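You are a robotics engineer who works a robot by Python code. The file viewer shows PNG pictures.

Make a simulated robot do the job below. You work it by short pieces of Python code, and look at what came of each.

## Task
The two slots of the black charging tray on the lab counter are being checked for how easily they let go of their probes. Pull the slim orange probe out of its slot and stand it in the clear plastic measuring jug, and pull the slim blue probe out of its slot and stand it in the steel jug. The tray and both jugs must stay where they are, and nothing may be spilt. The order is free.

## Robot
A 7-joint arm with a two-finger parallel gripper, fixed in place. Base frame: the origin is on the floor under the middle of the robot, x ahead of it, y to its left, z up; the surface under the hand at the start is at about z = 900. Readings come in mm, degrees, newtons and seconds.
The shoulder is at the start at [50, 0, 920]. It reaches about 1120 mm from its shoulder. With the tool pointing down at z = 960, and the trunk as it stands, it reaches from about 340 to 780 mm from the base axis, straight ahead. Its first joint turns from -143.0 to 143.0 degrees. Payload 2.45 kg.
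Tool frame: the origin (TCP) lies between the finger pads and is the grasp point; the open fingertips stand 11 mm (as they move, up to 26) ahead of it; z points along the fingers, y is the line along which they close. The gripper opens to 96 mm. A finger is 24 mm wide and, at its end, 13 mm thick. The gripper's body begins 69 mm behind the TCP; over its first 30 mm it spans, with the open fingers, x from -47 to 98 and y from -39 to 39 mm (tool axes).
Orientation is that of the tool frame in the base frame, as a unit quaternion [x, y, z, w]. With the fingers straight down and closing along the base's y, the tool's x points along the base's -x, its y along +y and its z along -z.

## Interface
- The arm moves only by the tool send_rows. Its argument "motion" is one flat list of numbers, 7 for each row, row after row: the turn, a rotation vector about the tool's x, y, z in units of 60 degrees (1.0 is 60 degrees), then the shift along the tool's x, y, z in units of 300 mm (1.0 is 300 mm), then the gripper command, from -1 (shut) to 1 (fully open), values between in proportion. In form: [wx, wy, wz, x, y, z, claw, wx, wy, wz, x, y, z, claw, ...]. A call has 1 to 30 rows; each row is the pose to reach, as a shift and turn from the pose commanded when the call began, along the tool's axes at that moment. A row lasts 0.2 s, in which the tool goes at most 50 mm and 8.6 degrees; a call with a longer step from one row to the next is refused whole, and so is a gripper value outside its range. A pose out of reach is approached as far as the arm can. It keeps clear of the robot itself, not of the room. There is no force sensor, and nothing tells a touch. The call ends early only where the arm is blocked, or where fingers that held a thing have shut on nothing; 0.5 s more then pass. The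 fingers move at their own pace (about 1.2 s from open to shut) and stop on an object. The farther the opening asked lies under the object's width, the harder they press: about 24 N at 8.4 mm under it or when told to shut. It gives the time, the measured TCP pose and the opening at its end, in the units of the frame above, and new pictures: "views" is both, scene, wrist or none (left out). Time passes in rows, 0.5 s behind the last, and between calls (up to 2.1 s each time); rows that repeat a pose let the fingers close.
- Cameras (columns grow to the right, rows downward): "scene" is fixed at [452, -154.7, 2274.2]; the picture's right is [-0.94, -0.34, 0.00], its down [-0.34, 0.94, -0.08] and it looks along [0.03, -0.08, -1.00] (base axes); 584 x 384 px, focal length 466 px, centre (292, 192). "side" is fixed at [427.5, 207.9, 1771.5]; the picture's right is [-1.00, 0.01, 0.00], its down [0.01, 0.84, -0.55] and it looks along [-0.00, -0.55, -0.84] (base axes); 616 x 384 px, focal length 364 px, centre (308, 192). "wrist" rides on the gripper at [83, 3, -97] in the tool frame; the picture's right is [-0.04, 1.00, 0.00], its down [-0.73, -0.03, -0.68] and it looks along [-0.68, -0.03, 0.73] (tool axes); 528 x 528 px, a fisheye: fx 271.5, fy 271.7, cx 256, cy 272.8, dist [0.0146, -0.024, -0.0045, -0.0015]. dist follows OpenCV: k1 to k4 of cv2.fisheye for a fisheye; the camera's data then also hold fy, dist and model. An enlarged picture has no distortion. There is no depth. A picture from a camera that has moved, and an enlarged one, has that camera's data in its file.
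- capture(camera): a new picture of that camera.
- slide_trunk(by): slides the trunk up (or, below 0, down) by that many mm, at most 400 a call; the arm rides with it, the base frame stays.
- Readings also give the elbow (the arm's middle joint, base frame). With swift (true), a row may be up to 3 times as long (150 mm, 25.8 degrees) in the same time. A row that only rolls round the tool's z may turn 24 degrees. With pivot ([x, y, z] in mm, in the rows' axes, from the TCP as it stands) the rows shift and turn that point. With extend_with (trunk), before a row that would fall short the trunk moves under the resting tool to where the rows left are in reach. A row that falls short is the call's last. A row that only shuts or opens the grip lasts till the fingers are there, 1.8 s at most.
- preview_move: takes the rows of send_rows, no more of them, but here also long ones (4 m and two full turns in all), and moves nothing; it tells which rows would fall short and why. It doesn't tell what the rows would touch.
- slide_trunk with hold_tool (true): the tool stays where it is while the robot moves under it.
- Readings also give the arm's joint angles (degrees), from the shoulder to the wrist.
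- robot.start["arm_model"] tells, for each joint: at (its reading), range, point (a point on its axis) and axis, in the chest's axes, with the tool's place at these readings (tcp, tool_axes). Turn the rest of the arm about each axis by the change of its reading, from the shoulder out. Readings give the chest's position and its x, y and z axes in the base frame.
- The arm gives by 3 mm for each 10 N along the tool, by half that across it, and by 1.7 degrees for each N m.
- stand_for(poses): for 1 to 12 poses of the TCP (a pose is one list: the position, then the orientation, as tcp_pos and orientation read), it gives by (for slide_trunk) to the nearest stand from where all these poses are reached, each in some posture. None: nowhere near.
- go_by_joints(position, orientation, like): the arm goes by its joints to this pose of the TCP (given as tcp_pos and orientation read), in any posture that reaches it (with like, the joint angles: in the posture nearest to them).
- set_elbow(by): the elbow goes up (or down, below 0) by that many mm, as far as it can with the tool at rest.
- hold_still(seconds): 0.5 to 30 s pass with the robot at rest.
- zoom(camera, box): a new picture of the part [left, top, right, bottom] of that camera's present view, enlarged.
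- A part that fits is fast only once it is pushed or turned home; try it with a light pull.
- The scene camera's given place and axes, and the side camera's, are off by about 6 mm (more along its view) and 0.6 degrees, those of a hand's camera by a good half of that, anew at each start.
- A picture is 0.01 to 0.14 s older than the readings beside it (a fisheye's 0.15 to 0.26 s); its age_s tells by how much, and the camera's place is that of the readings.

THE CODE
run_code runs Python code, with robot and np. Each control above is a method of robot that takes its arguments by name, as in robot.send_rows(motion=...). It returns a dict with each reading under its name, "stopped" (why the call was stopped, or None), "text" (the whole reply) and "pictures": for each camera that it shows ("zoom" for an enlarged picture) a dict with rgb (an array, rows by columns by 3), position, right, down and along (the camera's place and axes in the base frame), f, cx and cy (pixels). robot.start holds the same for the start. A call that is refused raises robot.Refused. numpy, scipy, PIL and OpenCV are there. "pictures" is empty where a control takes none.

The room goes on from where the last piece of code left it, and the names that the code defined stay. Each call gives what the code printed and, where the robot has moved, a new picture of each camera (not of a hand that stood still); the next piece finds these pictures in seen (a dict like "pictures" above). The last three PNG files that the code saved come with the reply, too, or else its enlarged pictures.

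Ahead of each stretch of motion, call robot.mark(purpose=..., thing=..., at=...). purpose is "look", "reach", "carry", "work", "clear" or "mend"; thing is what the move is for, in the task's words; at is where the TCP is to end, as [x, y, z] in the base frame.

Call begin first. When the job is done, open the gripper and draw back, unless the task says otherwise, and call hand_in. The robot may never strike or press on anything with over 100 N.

Request:
begin()

```text
The code runs in /workdir/runs/start0.
clock: 0.0
tcp_pos: [294.8, -397.3, 1213.2]
orientation: [0.0, 1.0, 0.0, 0.0]
grip_width: 95.9
joint angles: [52.6, 5.8, 3.3, 14.9, -6.5, 34.3, -56.0]
elbow: [167.0, -200.6, 1479.1]
trunk travel left (down, up): [-580.0, 60.0]
chest position: [0.6, -0.6, 1004.0]
chest axes: [[1.0, -0.0002, 0.0], [0.0002, 1.0, 0.0], [0.0, 0.0, 1.0]]
at 0 s; pictures: scene, wrist, side
```

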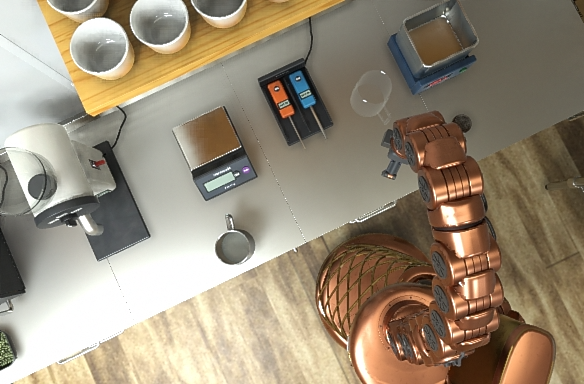

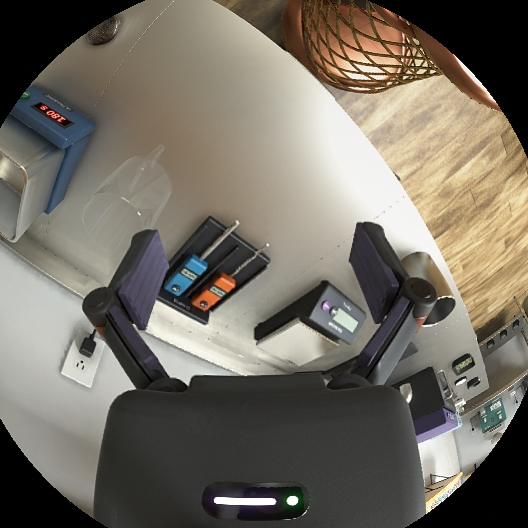

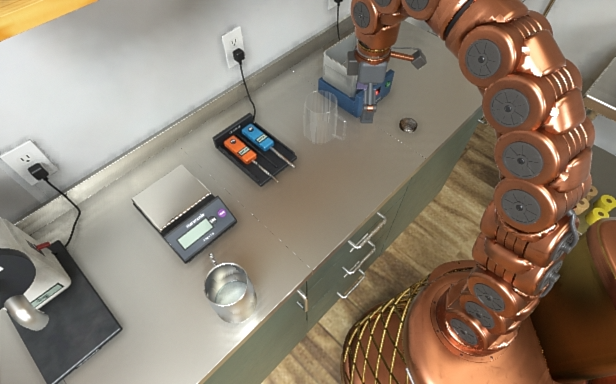

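```python
print({k:(v if k!='pictures' else None) for k,v in robot.start.items()})
for k,p in robot.start['pictures'].items():
    print(k,{a:b for a,b in p.items() if a!='rgb'})
from PIL import Image
Z={}
Z['s_tray']=robot.zoom(camera='scene',box=[245,55,345,155])['pictures']['zoom']
Z['d_tray']=robot.zoom(camera='side',box=[205,100,305,200])['pictures']['zoom']
Z['w_tray']=robot.zoom(camera='wrist',box=[150,200,290,340])['pictures']['zoom']
for k,p in Z.items():
    print(k,p['rgb'].shape,{a:b for a,b in p.items() if a!='rgb'})
```

```text
{'stopped': None, 'text': 'clock: 0.0\ntcp_pos: [294.8, -397.3, 1213.2]\norientation: [0.0, 1.0, 0.0, 0.0]\ngrip_width: 95.9\njoint angles: [52.6, 5.8, 3.3, 14.9, -6.5, 34.3, -56.0]\nelbow: [167.0, -200.6, 1479.1]\ntrunk travel left (down, up): [-580.0, 60.0]\nchest position: [0.6, -0.6, 1004.0]\nchest axes: [[1.0, -0.0002, 0.0], [0.0002, 1.0, 0.0], [0.0, 0.0, 1.0]]', 'clock': 0.0, 'tcp_pos': [294.8, -397.3, 1213.2], 'orientation': [0.0, 1.0, 0.0, 0.0], 'grip_width': 95.9, 'joint angles': [52.6, 5.8, 3.3, 14.9, -6.5, 34.3, -56.0], 'elbow': [167.0, -200.6, 1479.1], 'trunk travel left (down, up)': [-580.0, 60.0], 'chest position': [0.6, -0.6, 1004.0], 'chest axes': [[1.0, -0.0002, 0.0], [0.0002, 1.0, 0.0], [0.0, 0.0, 1.0]], 'pictures': None, 'arm_model': {'at': [52.62, 5.76, 3.32, 14.94, -6.48, 34.26, -56.02], 'range': [[-141.0, 141.0], [-24.0, 37.0], [-36.0, 36.0], [-17.0, 37.0], [-164.0, 164.0], [-39.0, 39.0], [-172.0, 172.0]], 'point': [[50.0, 0.0, -84.9], [62.7, -16.6, 137.7], [84.6, -51.9, 270.7], [165.2, -204.3, 474.7], [203.2, -260.7, 490.1], [295.0, -397.0, 420.6], [295.0, -397.0, 360.6]], 'axis': [[0.0, 0.0, -1.0], [2.3838, 1.8214, -0.0001], [1.1595, -1.5176, -0.5937], [3.2404, 2.3032, 0.4416], [0.5448, -0.8089, 0.2211], [2.4882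, 1.676, 0.0007], [0.0002, 0.0001, -1.0]], 'slides': [False, False, False, False, False, False, False], 'tcp': [295.0, -397.0, 209.0], 'tool_axes': [[-1.0, 0.0002, -0.0002], [0.0002, 1.0, 0.0001], [0.0002, 0.0001, -1.0]]}}
scene {'position': array([ 452. , -154.7, 2274.2]), 'right': array([-0.9418, -0.3363,  0.    ]), 'down': array([-0.3351,  0.9384, -0.0845]), 'along': array([ 0.0284, -0.0795, -0.9964]), 'f': 466.1, 'cx': 292.0, 'cy': 192.0, 'age_s': 0.026}
wrist {'position': array([ 210.5, -394.9, 1309.1]), 'right': array([4.050e-02, 9.992e-01, 4.000e-04]), 'down': array([ 0.7335, -0.03  ,  0.6789]), 'along': array([ 0.6784, -0.0271, -0.7341]), 'f': 271.5, 'cx': 256.0, 'cy': 272.8, 'fy': 271.7, 'dist': array([ 0.0146, -0.024 , -0.0045, -0.0015]), 'model': 'fisheye', 'age_s': 0.207}
side {'position': array([ 427.5,  207.9, 1771.5]), 'right': array([-1.    ,  0.0067,  0.    ]), 'down': array([ 0.0056,  0.837 , -0.5472]), 'along': array([-0.0037, -0.5472, -0.837 ]), 'f': 364.2, 'cx': 308.0, 'cy': 192.0, 'age_s': 0.022}
s_tray (384, 584, 3) {'position': array([ 452. , -154.7, 2274.2]), 'right': array([-0.9418, -0.3363,  0.    ]), 'down': array([-0.3351,  0.9384, -0.0845]), 'along': array([ 0.0284, -0.0795, -0.9964]), 'f': 1789.9, 'cx': 280.5, 'cy': 526.1, 'age_s': 0.026}
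d_tray (384, 616, 3) {'position': array([ 427.5,  207.9, 1771.5]), 'right': array([-1.    ,  0.0067,  0.    ]), 'down': array([ 0.0056,  0.837 , -0.5472]), 'along': array([-0.0037, -0.5472, -0.837 ]), 'f': 1398.7, 'cx': 511.5, 'cy': 353.3, 'age_s': 0.022}
w_tray (528, 528, 3) {'position': array([ 210.5, -394.9, 1309.1]), 'right': array([4.050e-02, 9.992e-01, 4.000e-04]), 'down': array([ 0.7335, -0.03  ,  0.6789]), 'along': array([ 0.6784, -0.0271, -0.7341]), 'f': 950.3, 'cx': 403.0, 'cy': 274.9, 'age_s': 0.207}
at 0 s; pictures: 002_zoom.png, 003_zoom.png, 004_zoom.png
```

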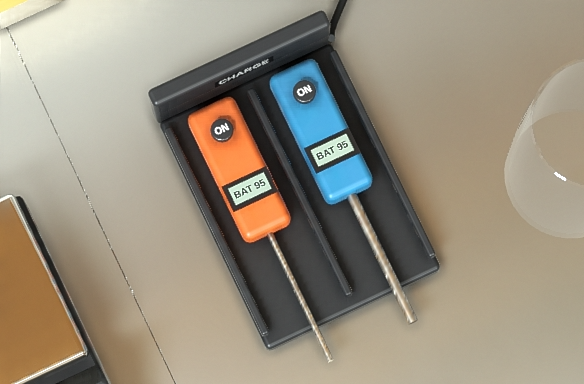

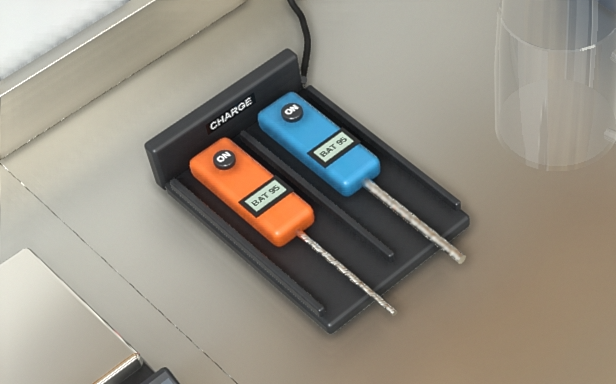

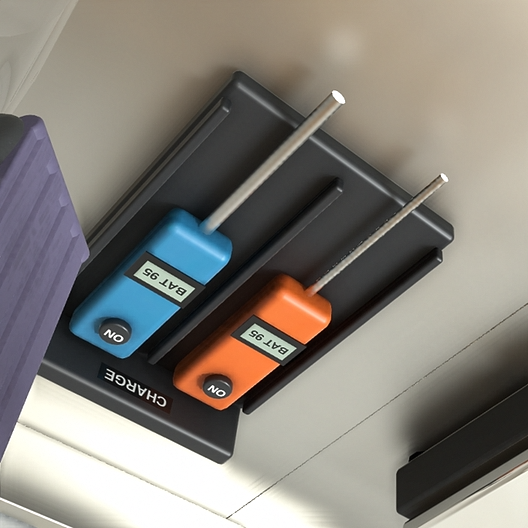

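```python
Z['s_cj']=robot.zoom(camera='scene',box=[335,60,410,135])['pictures']['zoom']
Z['d_cj']=robot.zoom(camera='side',box=[285,80,360,155])['pictures']['zoom']
Z['w_cj']=robot.zoom(camera='wrist',box=[60,130,190,260])['pictures']['zoom']
```

```text
at 0 s; pictures: 005_zoom.png, 006_zoom.png, 007_zoom.png
```

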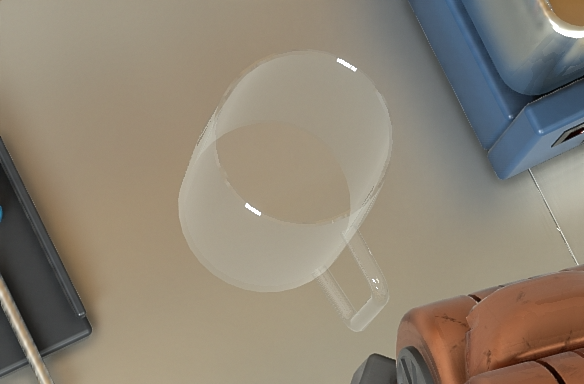

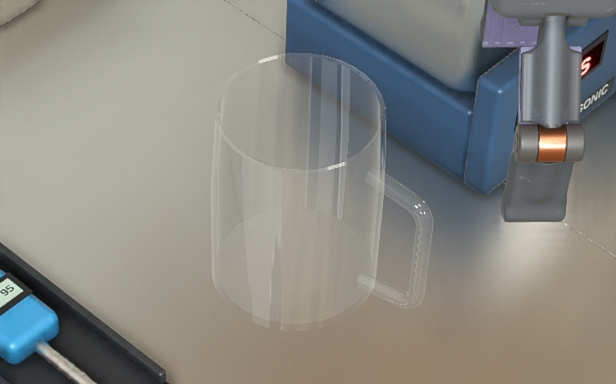

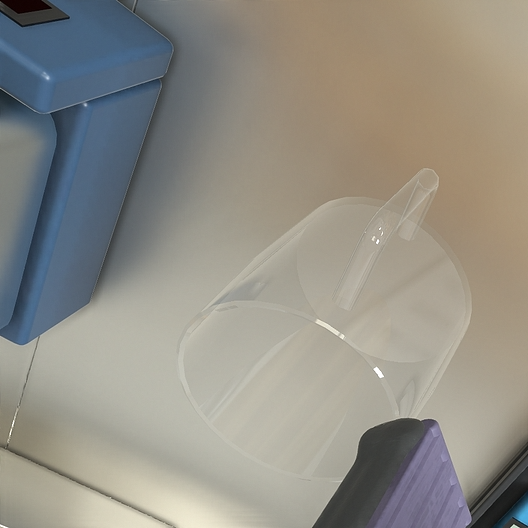

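```python
Z['s_sj']=robot.zoom(camera='scene',box=[198,203,273,278])['pictures']['zoom']
Z['d_sj']=robot.zoom(camera='side',box=[190,245,275,330])['pictures']['zoom']
Z['w_sj']=robot.zoom(camera='wrist',box=[380,235,480,335])['pictures']['zoom']
```

```text
at 0 s; pictures: 008_zoom.png, 009_zoom.png, 010_zoom.png
```

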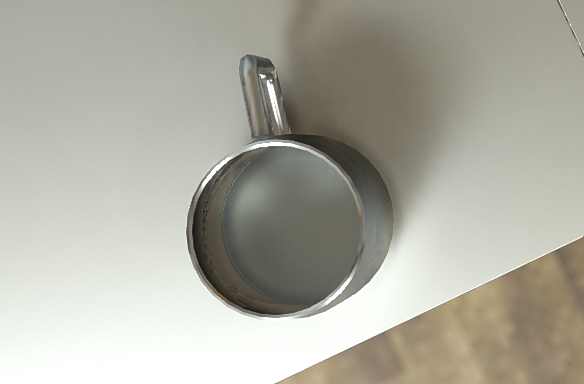

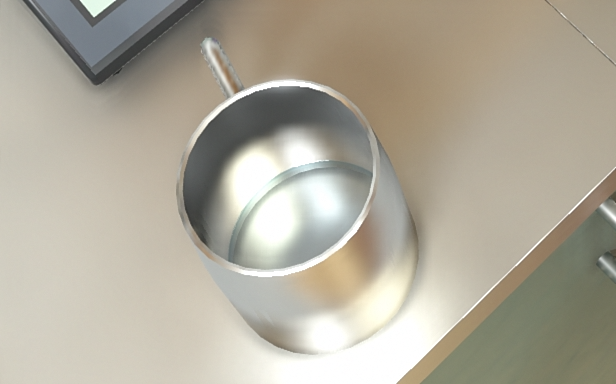

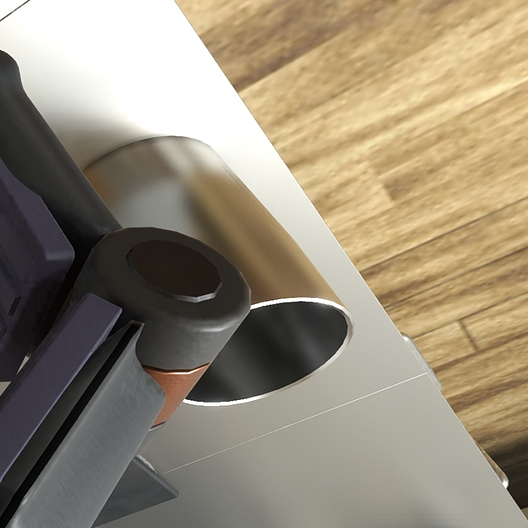

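```python
from scipy.spatial.transform import Rotation as Rot
np.set_printoptions(precision=1,suppress=True)
def ray(p,u,v):
    d=p['along']+p['right']*(u-p['cx'])/p['f']+p['down']*(v-p['cy'])/p.get('fy',p['f'])
    return np.array(p['position'],float),d/np.linalg.norm(d)
def tri(obs):
    A=np.zeros((3,3));b=np.zeros(3);rs=[]
    for p,u,v in obs:
        if isinstance(p,str):p=Z[p]
        o,d=ray(p,u,v);M=np.eye(3)-np.outer(d,d);A+=M;b+=M@o;rs.append((o,M))
    x=np.linalg.solve(A,b)
    return x,np.array([np.linalg.norm(M@(x-o)) for o,M in rs])
def onz(p,u,v,z):
    if isinstance(p,str):p=Z[p]
    o,d=ray(p,u,v);return o+d*(z-o[2])/d[2]
def proj(p,x):
    if isinstance(p,str):p=Z[p]
    d=np.asarray(x,float)-p['position']
    return np.stack([p['cx']+p['f']*(d@p['right'])/(d@p['along']),p['cy']+p['f']*(d@p['down'])/(d@p['along'])],-1)
pts={'o_on':[(222,128),(224,157),(217,391)],
'b_on':[(304,90),(292,111),(114,335)],
'o_tip':[(330,360),(394,312),(444,178)],
'b_tip':[(412,320),(462,260),(338,97)],
'o_root':[(271,234),(301,234),(312,290)],
'b_root':[(353,196),(368,184),(207,228)],
'o_lcd':[(249,188),(264,197),(269,340)],
'b_lcd':[(331,150),(333,147),(164,282)],
'tray_fl':[(268,348),(330,328),(454,235)],
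'tray_fr':[(439,266),(469,219),(238,72)],
'rail_mid':[(349,292),(391,253),(339,180)],
'wall_l':[(150,93),(146,146),(228,463)],
}
for k,v in pts.items():
    o=[('s_tray',)+v[0],('d_tray',)+v[1],('w_tray',)+v[2]]
    print(k,tri(o),'| s-d',tri(o[:2])[0],'s-w',tri([o[0],o[2]])[0],'d-w',tri(o[1:])[0])
```

```text
o_on (array([ 642.2, -527. ,  937.7]), array([9.9, 7.1, 3.5])) | s-d [ 644.3 -536.3  923.3] s-w [ 633.6 -525.7  947.7] d-w [ 648.9 -525.6  933.8]
b_on (array([ 593.5, -577.5,  935.3]), array([9.6, 6.7, 3.3])) | s-d [ 594.6 -586.8  921.7] s-w [ 585.6 -575.1  945.7] d-w [ 599.8 -576.8  931.3]
o_tip (array([ 504.3, -389.5,  919.1]), array([9. , 7. , 3.9])) | s-d [ 505.2 -397.6  904.5] s-w [ 496.4 -389.7  931.9] d-w [ 509.4 -386.9  915.5]
b_tip (array([ 455.4, -440.1,  916. ]), array([9.2, 6.2, 4.3])) | s-d [ 455.3 -450.   899.3] s-w [ 448.2 -438.9  931.1] d-w [ 459.9 -437.4  912.9]
o_root (array([ 580.2, -465.7,  917.9]), array([10.1,  6.6,  4.3])) | s-d [ 582.1 -476.5  899.6] s-w [ 572.  -465.   929.7] d-w [ 585.6 -462.8  914.8]
b_root (array([ 531.2, -516.1,  917.7]), array([9.8, 6.5, 3.8])) | s-d [ 531.7 -526.7  900.2] s-w [ 523.4 -514.1  931.2] d-w [ 536.7 -514.2  914.1]
o_lcd (array([ 608.1, -492.1,  929.9]), array([10.1,  7.5,  3.6])) | s-d [ 609.8 -500.6  916.5] s-w [ 599.1 -490.9  940.7] d-w [ 615.  -490.7  925.5]
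b_lcd (array([ 558.5, -542.1,  930.8]), array([9.1, 6.6, 3. ])) | s-d [ 559.2 -550.   918.9] s-w [ 550.7 -539.9  941.6] d-w [ 564.7 -541.7  926.4]
tray_fl (array([ 552.9, -384.1,  907. ]), array([9.2, 7. , 3.8])) | s-d [ 554.6 -392.3  891.5] s-w [ 544.6 -384.6  918.9] d-w [ 558.3 -381.3  903.4]
tray_fr (array([ 450. , -490.7,  900.5]), array([9.5, 6.6, 5.5])) | s-d [ 450.  -500.3  887.3] s-w [ 443.  -488.2  913.9] d-w [ 454.5 -488.1  897.6]
rail_mid (array([ 508.3, -445.2,  915.1]), array([8.8, 7.3, 5.4])) | s-d [ 509.4 -452.6  905.6] s-w [ 500.8 -443.9  924.8] d-w [ 513.2 -443.   911.7]
wall_l (array([ 701.5, -530.1,  947.3]), array([10.8,  7.2,  4.5])) | s-d [ 704.8 -540.8  932. ] s-w [ 692.7 -529.2  956.1] d-w [ 708.1 -527.7  944.2]
at 0 s; pictures: none, as the robot has not moved
```

```python
Z['s_back']=robot.zoom(camera='scene',box=[255,55,319,119])['pictures']['zoom']
Z['d_back']=robot.zoom(camera='side',box=[212,108,276,172])['pictures']['zoom']
Z['w_back']=robot.zoom(camera='wrist',box=[155,245,243,333])['pictures']['zoom']
```

```text
at 0 s; pictures: 011_zoom.png, 012_zoom.png, 013_zoom.png
```

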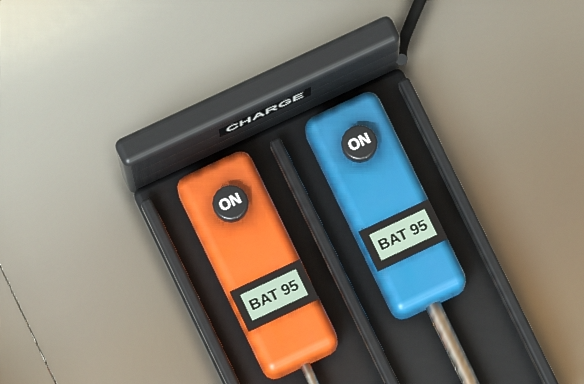

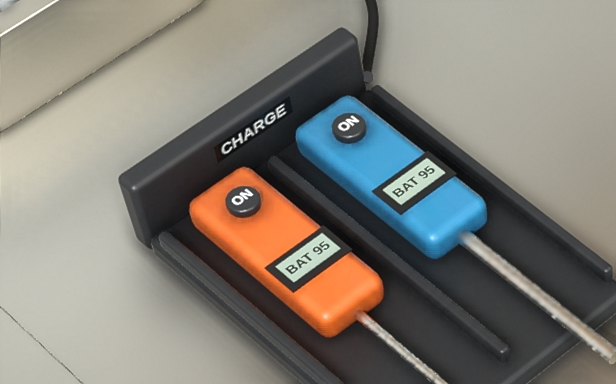

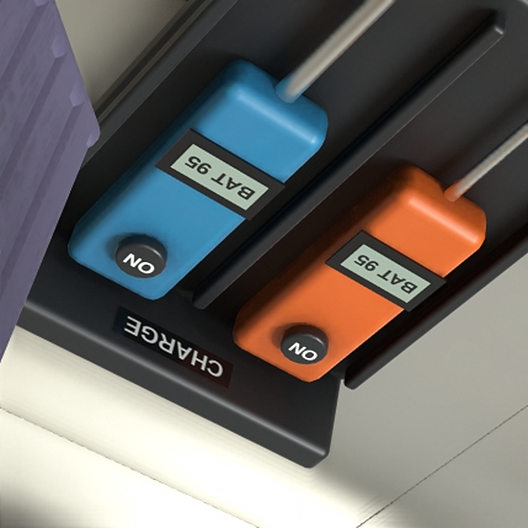

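```python
Z['d_grip']=robot.zoom(camera='side',box=[335,35,430,130])['pictures']['zoom']
Z['s_grip']=robot.zoom(camera='scene',box=[375,95,475,195])['pictures']['zoom']
Z['w_ball']=robot.zoom(camera='wrist',box=[20,10,150,140])['pictures']['zoom']
print({a:b for a,b in Z['w_ball'].items() if a!='rgb'})
```

```text
{'position': array([ 210.5, -394.9, 1309.1]), 'right': array([0., 1., 0.]), 'down': array([ 0.7, -0. ,  0.7]), 'along': array([ 0.7, -0. , -0.7]), 'f': 311.6, 'cx': 668.0, 'cy': 668.0, 'age_s': 0.207}
at 0 s; pictures: 014_zoom.png, 015_zoom.png, 016_zoom.png
```

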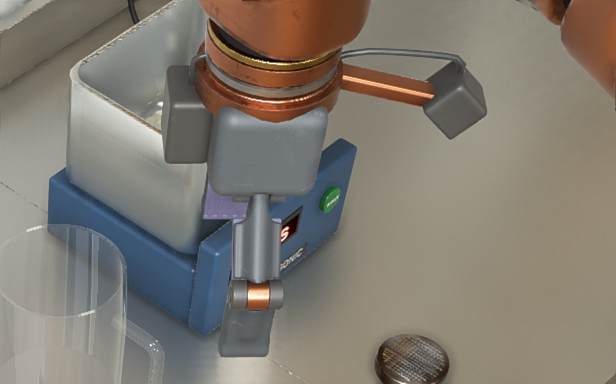

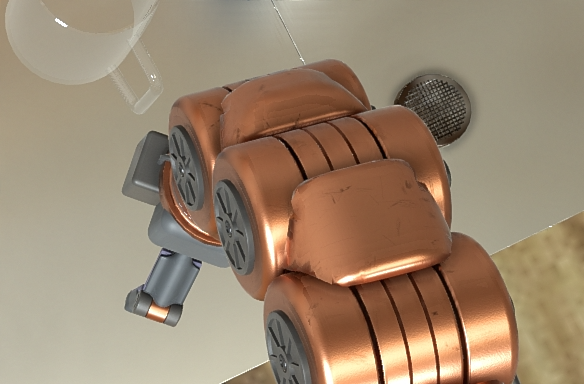

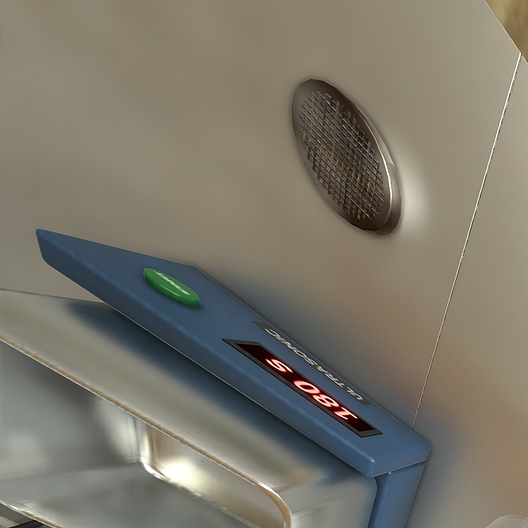

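```python
Z['s_sc']=robot.zoom(camera='scene',box=[165,103,265,203])['pictures']['zoom']
Z['d_sc']=robot.zoom(camera='side',box=[130,160,240,270])['pictures']['zoom']
Z['w_sc']=robot.zoom(camera='wrist',box=[250,265,370,385])['pictures']['zoom']
```

```text
at 0 s; pictures: 017_zoom.png, 018_zoom.png, 019_zoom.png
```

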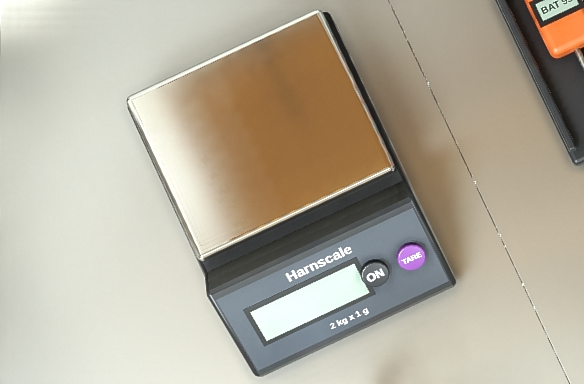

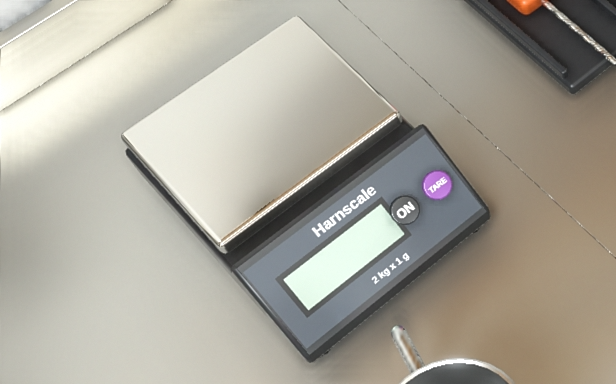

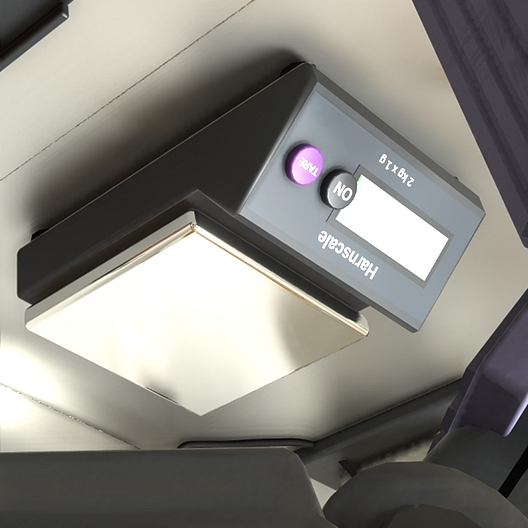

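```python
from scipy.optimize import least_squares
np.set_printoptions(precision=2,suppress=True)
OBS={k:[('s_tray',)+v[0],('d_tray',)+v[1],('w_tray',)+v[2]] for k,v in pts.items() if k in('o_on','b_on','o_tip','b_tip','o_lcd','b_lcd','o_root','b_root')}
OBS['o_on']+=[('s_back',230,203),('d_back',243,199),('w_back',303,350)]
OBS['b_on']+=[('s_back',359,141),('d_back',348,124),('w_back',140,263)]
OBS['o_lcd']+=[('s_back',273,297),('d_back',306,260),('w_back',386,273)]
OBS['b_lcd']+=[('s_back',402,235),('d_back',414,181),('w_back',220,175)]
OBS['tare']=[('s_sc',411,257),('d_sc',438,185),('w_sc',308,166)]
OBS['sc_on']=[('s_sc',375,275),('d_sc',405,210),('w_sc',343,191)]
OBS['sc_fr']=[('s_sc',394,168),('d_sc',399,115),('w_sc',193,228)]
OBS['sc_fl']=[('s_sc',201,258),('d_sc',222,246),('w_sc',366,333)]
OBS['sc_bl']=[('s_sc',128,98),('d_sc',123,136),('w_sc',200,416)]
OBS['sc_br']=[('s_sc',319,12),('d_sc',296,16),('w_sc',26,327)]
OBS['lcd_bl']=[('s_sc',266,340),('d_sc',309,309),('w_sc',451,237)]
OBS['lcd_tl']=[('s_sc',251,311),('d_sc',284,279),('w_sc',425,281)]
OBS['green']=[('d_grip',332,201),('w_ball',171,283)]
OBS['sieve']=[('d_grip',413,360),('w_ball',341,155),('s_grip',434,108)]
OBS['knuckle']=[('d_grip',258,295),('s_grip',157,313)]
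OBS['ftip']=[('d_grip',244,356)]
def camtype(k): return {'s':0,'d':1,'w':2}[k[0]]
def corr(k,P):
    p=Z[k];c=P[6*camtype(k):6*camtype(k)+6]
    R=np.stack([p['right'],p['down'],p['along']],1)
    R2=R@Rot.from_rotvec(np.radians(c[3:])).as_matrix()
    q=dict(p);q['position']=p['position']+R@c[:3];q['right'],q['down'],q['along']=R2.T
    return q
def bundle(OBS,extra=None,P0=None):
    names=list(OBS)
    X0=[tri(OBS[n])[0] if len(OBS[n])>1 else onz(*OBS[n][0],1202) for n in names]
    keys=sorted({o[0] for n in names for o in OBS[n]})
    def res(x):
        P=x[:18];X=dict(zip(names,x[18:].reshape(-1,3)));r=[]
        C={k:corr(k,P) for k in keys}
        for n in names:
            for k,u,v in OBS[n]: r+=list((proj(C[k],X[n])-[u,v])/1.2)
        r+=list(P/np.array([4,4,7,.4,.4,.4]*2+[2,2,3,.22,.22,.22]))
        r+=[(X['knuckle'][0]-294.8)/1,(X['ftip'][0]-294.8)/1,(X['ftip'][1]-(-397.3+58))/4,(X['ftip'][2]-1203)/3]
        if extra:r+=extra(X)
        return np.array(r)
    s=least_squares(res,np.r_[np.zeros(18) if P0 is None else P0,np.ravel(X0)],loss='soft_l1',f_scale=2)
    cov=np.linalg.inv(s.jac.T@s.jac);sd=np.sqrt(np.diag(cov))
    return s.x[:18],dict(zip(names,s.x[18:].reshape(-1,3))),dict(zip(names,sd[18:].reshape(-1,3))),s
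def ex(X):
    z=[X[n][2] for n in('sc_fr','sc_fl','sc_bl','sc_br')]
    return list((np.array(z)-np.mean(z))/1.)
P,X,SD,s=bundle(OBS,ex)
print(P.reshape(3,6),np.sqrt(np.mean(s.fun**2)))
for n in X:print(n,X[n],SD[n])
```

```text
[[-0.73  1.31 -2.39 -0.24 -0.39  0.02]
 [ 1.22 -0.05  0.94  0.06  0.22  0.17]
 [-0.44  1.57  4.47  0.07  0.04  0.04]] 0.5867386448591505
o_on [ 641.54 -522.61  939.38] [2.54 2.8  4.05]
b_on [ 592.56 -571.96  939.36] [2.33 2.89 4.01]
o_tip [ 504.89 -386.06  921.14] [1.91 2.4  3.97]
b_tip [ 455.79 -435.61  919.93] [1.74 2.43 3.95]
o_root [ 579.97 -461.4   920.71] [2.3  2.65 4.14]
b_root [ 530.8  -510.97  922.25] [2.11 2.71 4.14]
o_lcd [ 607.39 -487.54  933.21] [2.35 2.66 4.  ]
b_lcd [ 557.4  -537.03  934.13] [2.14 2.74 3.97]
tare [ 641.75 -266.04  952.02] [2.53 2.47 4.  ]
sc_on [ 662.79 -244.68  952.32] [2.65 2.51 4.06]
sc_fr [ 676.01 -323.5   962.85] [2.7  2.52 4.1 ]
sc_fl [ 786.82 -212.55  962.01] [3.38 2.71 4.23]
sc_bl [ 880.4  -305.79  963.19] [3.96 2.86 4.3 ]
sc_br [ 769.6  -416.33  962.94] [3.27 2.79 4.17]
lcd_bl [ 723.72 -171.36  940.34] [3.07 2.71 4.37]
lcd_tl [ 738.93 -187.4   958.47] [3.11 2.67 4.22]
green [ 150.6  -739.08  964.58] [2.62 9.24 9.15]
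sieve [  91.03 -616.93  907.36] [2.14 3.52 5.07]
knuckle [ 294.6  -333.44 1251.36] [0.81 2.34 3.12]
ftip [ 294.52 -338.53 1203.15] [0.85 2.81 2.59]
at 0 s; pictures: none, as the robot has not moved
```

```python
C={k:corr(k,P) for k in Z}
def fitcircle(obs,x0,fixz=None):
    def res(x):
        z=x[2] if fixz is None else fixz
        r=[np.linalg.norm(onz(C[k],u,v,z)[:2]-x[:2])-x[3] for k,l in obs.items() for u,v in l]
        if fixz is not None:r.append(x[2]-fixz)
        return r
    s=least_squares(res,x0);return s.x,np.abs(s.fun).max()
sj_obs={'s_sj':[(187,230),(275,141),(365,228),(276,318),(213,166),(339,166),(213,293),(339,292)],
 'd_sj':[(177,195),(290,80),(381,165),(262,276),(215,108),(350,102),(205,255),(345,243)],
 'w_sj':[(300,297),(354,326),(215,406),(300,382)]}
print('steel rim',fitcircle(sj_obs,[600,-50,1020,48]))
cj_obs={'s_cj':[(305,50),(392,135),(305,224),(216,140),(347,62),(252,211)],
 'd_cj':[(300,53),(386,112),(300,170),(218,112),(268,58),(336,167)],
 'w_cj':[(178,355),(250,300),(330,326),(380,372),(310,481),(225,440)]}
print('clear rim',fitcircle(cj_obs,[350,-650,1040,48]))
print('clear base',fitcircle({'s_cj':[(179,205),(265,292),(265,120),(351,205)],'d_cj':[(212,270),(295,331),(295,210)],'w_cj':[(471,300),(355,197),(297,260),(400,361)]},[350,-650,900,48]))
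print('steel base',fitcircle({'s_sj':[(394,215),(370,160),(370,275)],'d_sj':[(418,250),(320,353),(385,323),(265,337)],'w_sj':[(170,136),(120,146)]},[600,-50,900,48],900))
a=X['o_tip']-X['o_on'];print(np.degrees(np.arctan2(a[1],a[0])))
a=X['b_tip']-X['b_on'];print(np.degrees(np.arctan2(a[1],a[0])))
def T(obs):return tri([(C[k],u,v) for k,u,v in obs])
A=np.array([-1,1,0])/2**.5;B=np.array([1,1,0])/2**.5
def ab(x):return np.array([x@A,x@B,x[2]])
for k,v in pts.items():
    x,e=T([('s_tray',)+v[0],('d_tray',)+v[1],('w_tray',)+v[2]]);print(k,x,ab(x),e)
```

```text
steel rim (array([ 593.7 ,  -51.57, 1027.26,   46.57]), np.float64(1.2738405995524715))
clear rim (array([ 377.57, -591.46, 1029.51,   47.65]), np.float64(1.231207480890113))
clear base (array([ 378.52, -591.39,  898.5 ,   50.74]), np.float64(0.9699315558297883))
steel base (array([593.3 , -52.89, 900.  ,  49.91]), np.float64(2.2139697810598093))
135.0214734985756
135.0875410039691
o_on [ 641.56 -522.8   940.08] [-823.33   83.98  940.08] [0.45 0.18 0.36]
b_on [ 592.55 -572.15  938.9 ] [-823.56   14.43  938.9 ] [0.39 0.48 0.26]
o_tip [ 504.88 -385.94  921.46] [-629.9    84.1   921.46] [0.45 0.55 0.36]
b_tip [ 455.76 -435.68  919.83] [-630.34   14.2   919.83] [0.51 0.52 0.27]
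o_root [ 580.06 -461.71  920.48] [-736.64   83.69  920.48] [1.21 0.78 0.83]
b_root [ 530.77 -511.03  921.67] [-736.67   13.96  921.67] [0.74 1.33 0.86]
o_lcd [ 607.76 -488.01  932.39] [-774.83   84.68  932.39] [0.46 0.63 0.41]
b_lcd [ 557.8  -536.93  934.55] [-774.09   14.76  934.55] [0.42 0.13 0.31]
tray_fl [ 553.44 -380.7   908.92] [-660.54  122.14  908.92] [0.37 0.45 0.35]
tray_fr [ 450.12 -485.33  905.65] [-661.46  -24.9   905.65] [0.87 1.   1.83]
rail_mid [ 508.43 -440.98  918.36] [-671.33   47.69  918.36] [0.56 2.44 2.55]
wall_l [ 700.92 -526.35  949.06] [-867.81  123.44  949.06] [1.62 0.23 1.81]
at 0 s; pictures: none, as the robot has not moved
```

```python
import cv2
def W(a,b,z):return A*a+B*b+np.array([0,0,z])
def box(a0,a1,b0,b1,z0,z1):
    v=[W(a,b,z) for a in(a0,a1) for b in(b0,b1) for z in(z0,z1)]
    return [(v[i],v[j]) for i in range(8) for j in range(i+1,8) if bin(i^j).count('1')==1]
def overlay(p,segs,fn,sc=2):
    im=cv2.resize(p['rgb'],None,fx=sc,fy=sc,interpolation=cv2.INTER_CUBIC)
    im=(255*(im/255.)**0.7).astype(np.uint8)
    for a,b in segs:
        u=(proj(p,a)*sc*16).astype(int);v=(proj(p,b)*sc*16).astype(int)
        cv2.line(im,tuple(map(int,u)),tuple(map(int,v)),(0,255,0),1,cv2.LINE_AA,4)
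    Image.fromarray(im).save(fn)
segs=box(-842,-736.7,84-18,84+18,910,932)+box(-842,-736.7,14.3-18,14.3+18,910,932)+box(-850,-670,46.5,51.5,910,918)+box(-869,-853,-25,123,900,950)
for k in('s_back','d_back','w_back'):overlay(C[k],segs,k+'.png')
```

```text
at 0 s; pictures: s_back.png, d_back.png, w_back.png
```

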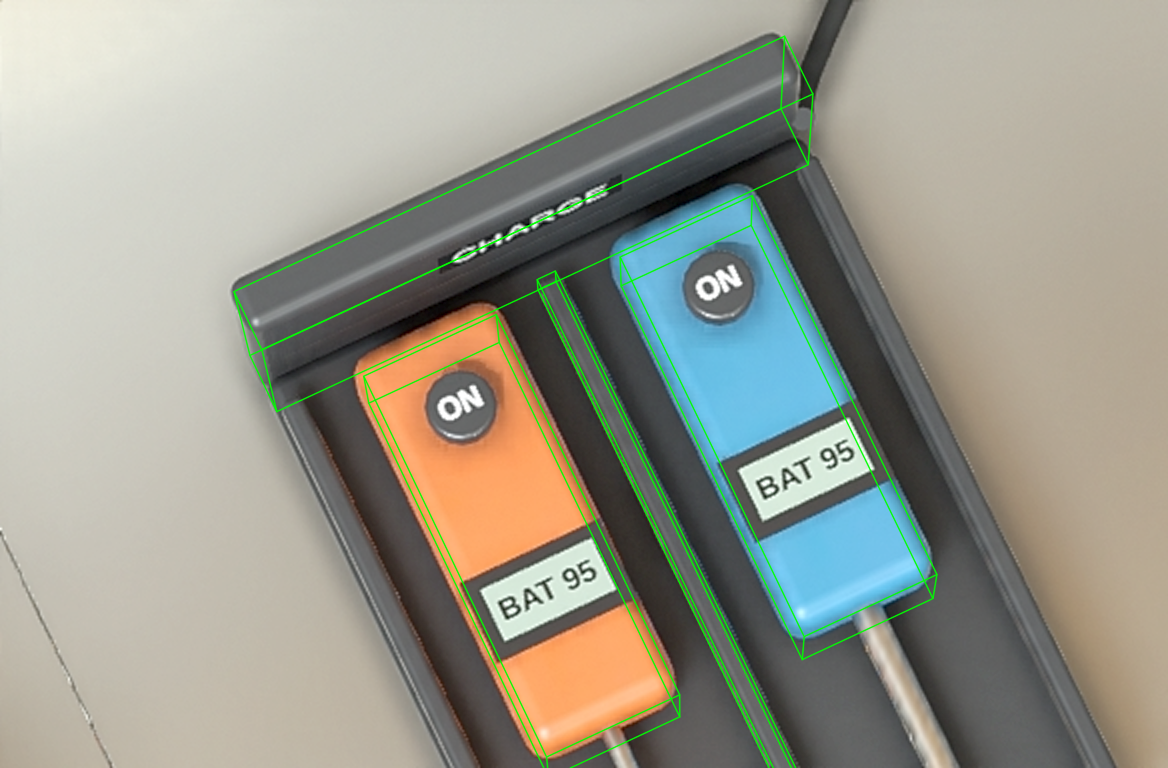

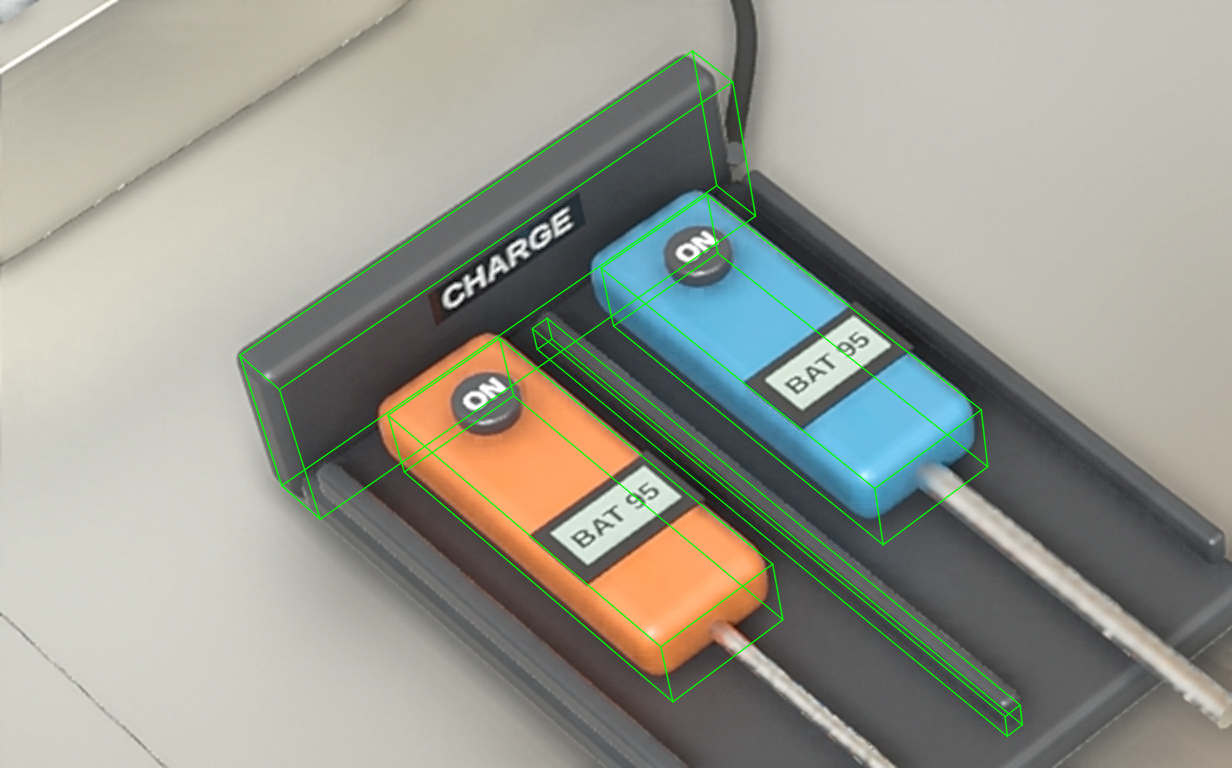

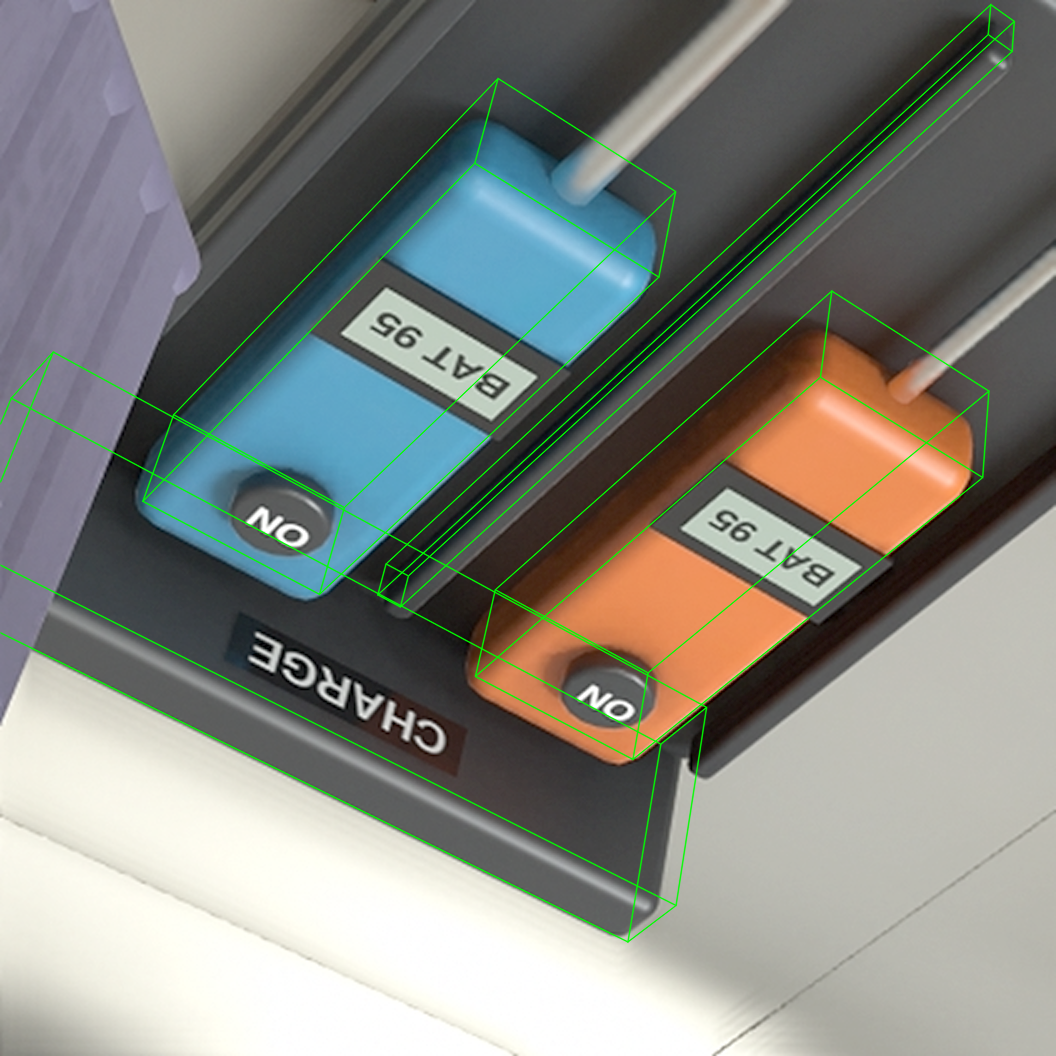

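```python
Z['s_full']=robot.start['pictures']['scene'];Z['d_full']=robot.start['pictures']['side']
C={k:corr(k,P) for k in Z}
for z in(1300,1400,1450,1500,1550):
    print(z,[ab(onz(C['s_full'],u,v,z))[:2] for u,v in[(90,115),(345,1)]],[ab(onz(C['d_full'],u,v,z))[:2] for u,v in[(1,40),(98,1)]])
print('counter edge',[ab(onz(C['s_full'],u,v,900))[:2] for u,v in[(297,250),(583,114),(130,328)]])
def Rtool(head,pitch):
    # head: heading of the tool's z (deg) when pitched; pitch: below the horizontal; tool x points back/down
    h=np.radians(head);p=np.radians(pitch);H=np.array([np.cos(h),np.sin(h),0]);U=np.array([0,0,1.])
    z=H*np.cos(p)-U*np.sin(p);x=-H*np.sin(p)-U*np.cos(p)
    return Rot.from_matrix(np.stack([x,np.cross(z,x),z],1))
def pose(p,R):return [float(v) for v in list(p)+list(R.as_quat())]
for pit in(100,95,90,85,80):
    for nm,b in(('o',84),('b',14.3)):
        r=robot.stand_for(poses=[pose(W(-790,b,946),Rtool(-45,pit)),pose(W(-790,b,1010),Rtool(-45,pit))])
        print(pit,nm,r['text'])
CJ=np.array([378,-591.4,0]);SJ=np.array([593.6,-52,0])
for nm,J,h in(('c',CJ,-90),('c',CJ,-61),('s',SJ,-5),('s',SJ,-30)):
    r=robot.stand_for(poses=[pose(J+[0,0,1065],Rtool(h,15)),pose(J+[0,0,1220],Rtool(h,15))]);print(nm,h,r['text'])
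```

```text
1300 [array([-836.01,  503.31]), array([-828.76,  -98.19])] [array([-1104.99,   407.11]), array([-1097.72,   188.55])]
1400 [array([-794.22,  473.43]), array([-787.71,  -66.47])] [array([-903.14,  415.8 ]), array([-897.42,  243.67])]
1450 [array([-773.33,  458.49]), array([-767.19,  -50.61])] [array([-802.22,  420.15]), array([-797.26,  271.23])]
1500 [array([-752.43,  443.55]), array([-746.66,  -34.75])] [array([-701.29,  424.5 ]), array([-697.11,  298.8 ])]
1550 [array([-731.54,  428.61]), array([-726.14,  -18.89])] [array([-600.37,  428.85]), array([-596.96,  326.36])]
counter edge [array([-371.65,  232.39]), array([-370.88, -713.89]), array([-375.77,  766.77])]
100 o by: None
100 b by: None
95 o by: None
95 b by: None
90 o by: None
90 b by: None
85 o by: None
85 b by: None
80 o by: 0.0
80 b by: 0.0
c -90 by: 0.0
c -61 by: 0.0
s -5 by: -200.0
s -30 by: -100.0
at 0 s; pictures: scene, wrist, side
```

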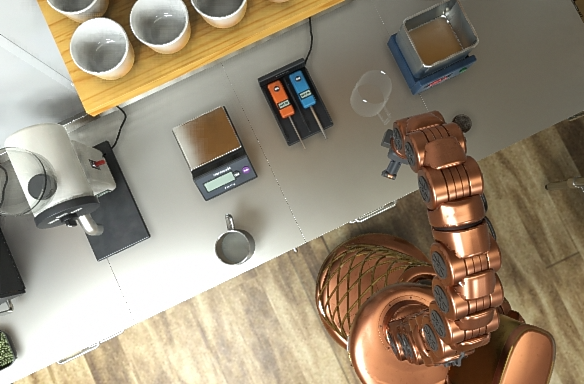

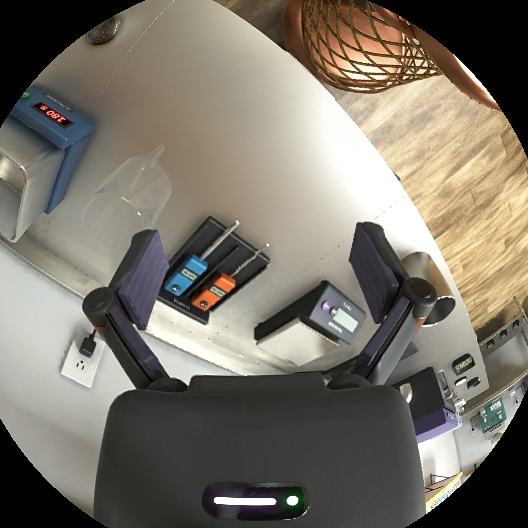

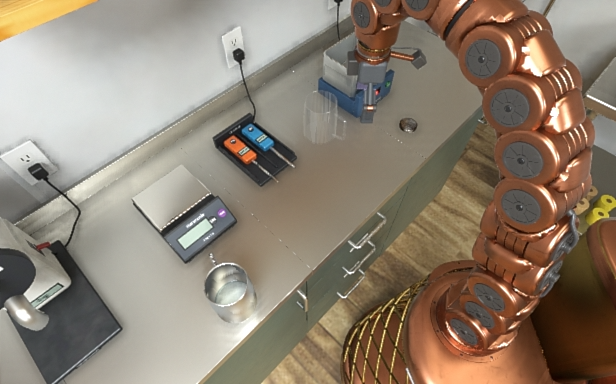

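```python
from scipy.spatial.transform import Slerp
cur={'p':np.array(robot.start['tcp_pos']),'R':Rot.from_quat(robot.start['orientation']),'g':1.0}
def claw(w):return float(np.clip(w/48.-1,-1,1))
def rows(path,p0=None,R0=None):
    p0=cur['p'] if p0 is None else p0;R0=cur['R'] if R0 is None else R0
    m=[]
    for p,R,g in path:
        m+=list(np.degrees((R0.inv()*R).as_rotvec())/60)+list(R0.inv().apply(np.asarray(p)-p0)/300)+[g]
    return [float(v) for v in m]
def prev(path):
    r=robot.preview_move(motion=rows(path));return r
for pit in(90,86,84,82,80):
  for a in(-790,-775):
    R=Rtool(-45,pit);g=W(a,84,946)
    r=prev([(g-R.apply([0,0,100]),R,0),(g,R,0)]);print(pit,a,r['text'])
print(r.keys())
```

```text
90 -790 would fall short: row 1, 2 (row 1: joint 6 at its end (1 is at the shoulder); short by 99.0 mm and 12.0 degrees; no clear posture reaches the last pose from here; it does with the tool turned by [0.0, -15.0, 0.0] degrees about the base axes; with extend_with the robot looks for a place from which the rows are in reach)
90 -775 would fall short: row 1, 2 (row 1: joint 6 at its end (1 is at the shoulder); short by 74.0 mm and 10.0 degrees; the last pose is in reach with the trunk moved by 50.0 mm; with extend_with the robot looks for a place from which the rows are in reach)
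86 -790 would fall short: row 1, 2 (row 1: joint 6 at its end (1 is at the shoulder); short by 50.0 mm and 6.0 degrees; the last pose is in reach with the trunk moved by 50.0 mm; with extend_with the robot looks for a place from which the rows are in reach)
86 -775 would fall short: row 1, 2 (row 1: joint 6 at its end (1 is at the shoulder); short by 24.0 mm and 3.0 degrees; another posture of the arm reaches the last pose; with extend_with the robot looks for a place from which the rows are in reach)
84 -790 would fall short: row 1, 2 (row 1: joint 6 at its end (1 is at the shoulder); short by 24.0 mm and 3.0 degrees; another posture of the arm reaches the last pose; with extend_with the robot looks for a place from which the rows are in reach)
84 -775 every row is in reach
82 -790 every row is in reach
82 -775 every row is in reach
80 -790 every row is in reach
80 -775 every row is in reach
dict_keys(['stopped', 'text', 'every row is in reach', 'pictures'])
at 0 s; pictures: scene, wrist, side
```

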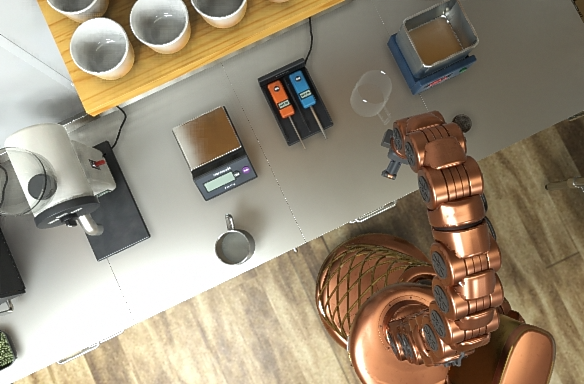

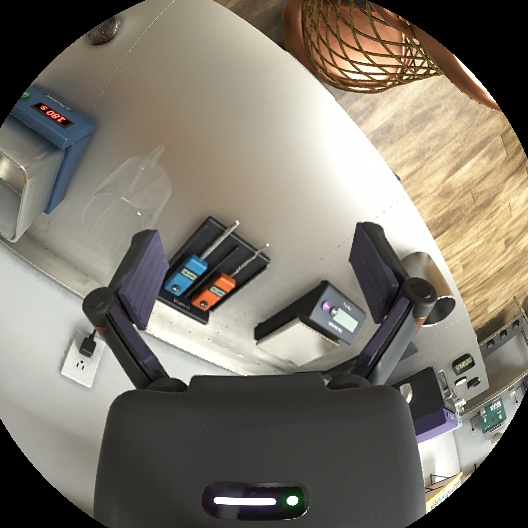

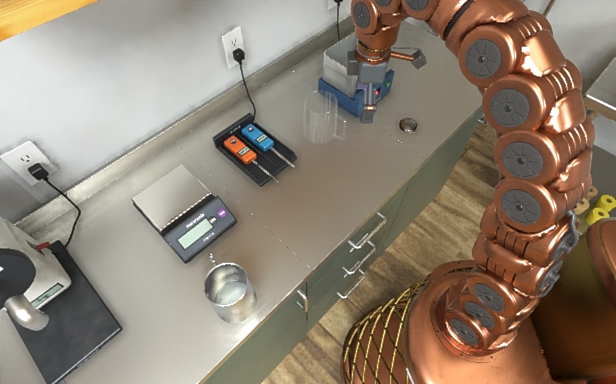

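```python
for z in(900,905,910,920,930,940,950,960):
    a=[np.linalg.norm(onz(C['d_sj'],u,v,z)[:2]-SJ[:2]) for u,v in[(229,250),(245,205),(280,173),(325,160),(368,168)]]
    a2=[np.linalg.norm(onz(C['d_sj'],u,v,z)[:2]-SJ[:2]) for u,v in[(235,250),(251,209),(284,179),(325,167),(366,174)]]
    b=[np.linalg.norm(onz(C['s_sj'],u,v,z)[:2]-SJ[:2]) for u,v in[(221,220),(235,180),(265,150),(240,272),(290,304)]]
    print(z,np.array(a),np.array(a2),np.array(b))
U=np.array([0,0,1.])
PIT=81
def grasp(b,a=-792,z=946):return W(a,b,z),Rtool(-45,PIT)
def tip_in_tool(b,gp,gR):return gR.inv().apply(W(-630,b,921)-gp)
def at_tip(tip,head,lean,tt):
    R=Rtool(head,lean+PIT-90);return np.asarray(tip)-R.apply(tt),R
def Hd(h):return np.array([np.cos(np.radians(h)),np.sin(np.radians(h)),0])
for nm,b,J,heads in(('o',84,CJ,(-90,-80)),('b',14.3,SJ,(-30,-45,-60,-75,-90,30,45,60))):
  gp,gR=grasp(b,-788);tt=tip_in_tool(b,gp,gR)
  for h in heads:
    path=[(gp-gR.apply([0,0,100]),gR,0),(gp,gR,0),(gp+U*70+A*15,gR,0),
      at_tip(J+U*1065,h,8,tt)+(0,),at_tip(J+U*980,h,8,tt)+(0,),at_tip(J+U*906,h,12,tt)+(0,)]
    p,R,_=path[-1];path.append((p-R.apply([0,0,60])+U*10,R,0));path.append((p-R.apply([0,0,80])+U*100,R,0))
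    print(nm,h,prev(path)['text'])
print(tt)
```

```text
900 [50.82 53.13 53.53 52.63 51.4 ] [47.65 48.99 49.33 48.68 48.  ] [49.05 46.92 46.31 48.35 49.13]
905 [49.48 51.23 51.45 50.77 50.1 ] [46.33 47.12 47.28 46.84 46.74] [48.27 46.3  45.98 47.59 48.67]
910 [48.18 49.34 49.37 48.92 48.85] [45.04 45.26 45.22 45.02 45.53] [47.48 45.68 45.65 46.83 48.23]
920 [45.73 45.61 45.22 45.27 46.49] [42.63 41.58 41.11 41.42 43.26] [45.91 44.46 45.02 45.33 47.35]
930 [43.49 41.94 41.06 41.71 44.35] [40.45 37.99 37.   37.92 41.24] [44.34 43.26 44.43 43.82 46.5 ]
940 [41.5  38.37 36.9  38.25 42.47] [38.55 34.49 32.89 34.54 39.49] [42.78 42.08 43.87 42.33 45.68]
950 [39.8  34.91 32.74 34.92 40.87] [36.96 31.14 28.78 31.32 38.07] [41.21 40.93 43.36 40.84 44.9 ]
960 [38.43 31.61 28.58 31.78 39.6 ] [35.72 27.97 24.68 28.31 37.  ] [39.66 39.8  42.88 39.36 44.15]
o -90 every row is in reach
o -80 every row is in reach
b -30 would fall short: row 5, 6, 7, 8 (row 5: joint 4 at its end (1 is at the shoulder); short by 60.0 mm and 0.0 degrees; the last pose is in reach with the trunk moved by -100.0 mm; with extend_with the robot looks for a place from which the rows are in reach)
b -45 every row is in reach
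b -60 every row is in reach
b -75 every row is in reach
b -90 every row is in reach
b 30 would fall short: row 6 (row 6: joint 3, 7 at its end (1 is at the shoulder); short by 38.0 mm and 2.0 degrees; another posture of the arm reaches the last pose; with extend_with the robot looks for a place from which the rows are in reach)
b 45 every row is in reach
b 60 every row is in reach
[159.97  -0.    -0.02]
at 0 s; pictures: scene, wrist, side
```

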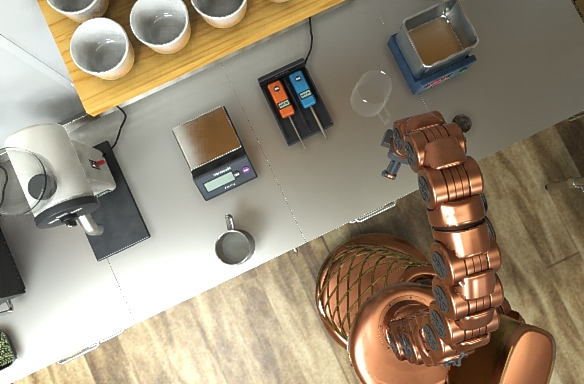

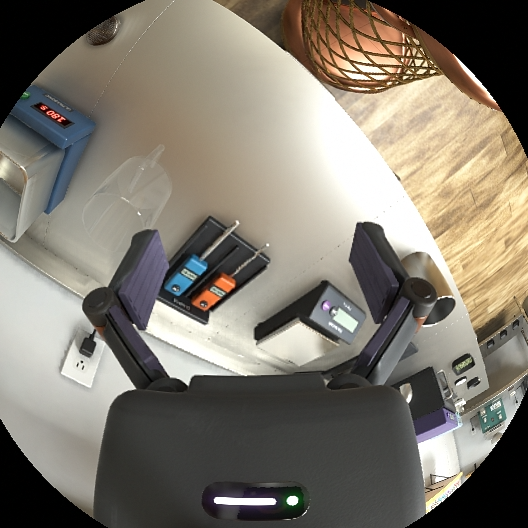

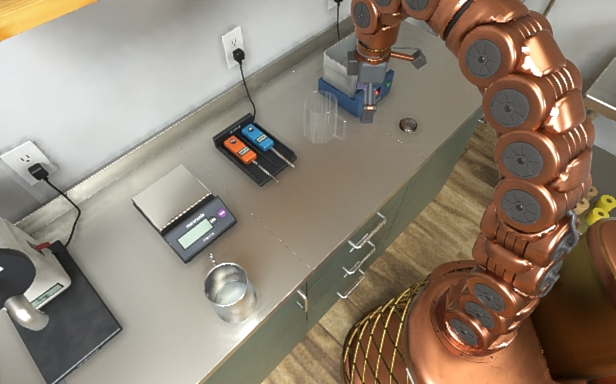

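```python
from scipy.interpolate import PchipInterpolator
def ease(t,k=0.3):
    # trapezoid speed profile
    v=1/(1-k);t=np.asarray(t,float)
    return np.where(t<k,v*t*t/(2*k),np.where(t>1-k,1-v*(1-t)**2/(2*k),v*(t-k/2)))
def sample(f,vmax=40,wmax=7,nmin=2,k=0.3):
    S=np.linspace(0,1,300);Q=[f(s) for s in S]
    d=[max(np.linalg.norm(b[0]-a[0])/vmax,np.degrees((a[1].inv()*b[1]).magnitude())/wmax,1e-9) for a,b in zip(Q,Q[1:])]
    L=np.r_[0,np.cumsum(d)];n=max(nmin,int(np.ceil(L[-1]/(1-k))))
    return [f(float(np.clip(np.interp(e*L[-1],L,S),0,1))) for e in ease(np.arange(1,n+1)/n,k)]
def line(p1,R1,g1=None,p0=None,R0=None,g0=None,**kw):
    p0=cur['p'] if p0 is None else p0;R0=cur['R'] if R0 is None else R0;g0=cur['g'] if g0 is None else g0
    g1=g0 if g1 is None else g1;sl=Slerp([0,1],Rot.concatenate([R0,R1]))
    return sample(lambda s:(p0+(p1-p0)*s,sl(s),g0+(g1-g0)*s),**kw)
LOG=[]
def go(path,**kw):
    r=robot.send_rows(motion=rows(path),**kw)
    cur['p'],cur['R'],cur['g']=np.array(path[-1][0]),path[-1][1],path[-1][2]
    cur['mp']=np.array(r['tcp_pos']);cur['mR']=Rot.from_quat(r['orientation'])
    print(r['text']);print('stopped',r['stopped'],'err',cur['mp']-cur['p'],np.degrees((cur['R'].inv()*cur['mR']).as_rotvec()))
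    LOG.append(r);return r
gp,gR=grasp(84,-790)
pre=gp-gR.apply([0,0,65])
path=line(pre,gR)
n=len(path)
path=[(p,R,1.0 if i<n//3 else claw(56)) for i,(p,R,g) in enumerate(path)]
r=prev(path);print(n,r['text'])
if r['every row is in reach']:
    robot.mark(purpose='reach',thing='slim orange probe',at=[float(v) for v in gp])
    go(path)
```

```text
14 every row is in reach
at 0 s; pictures: scene, wrist, side
```

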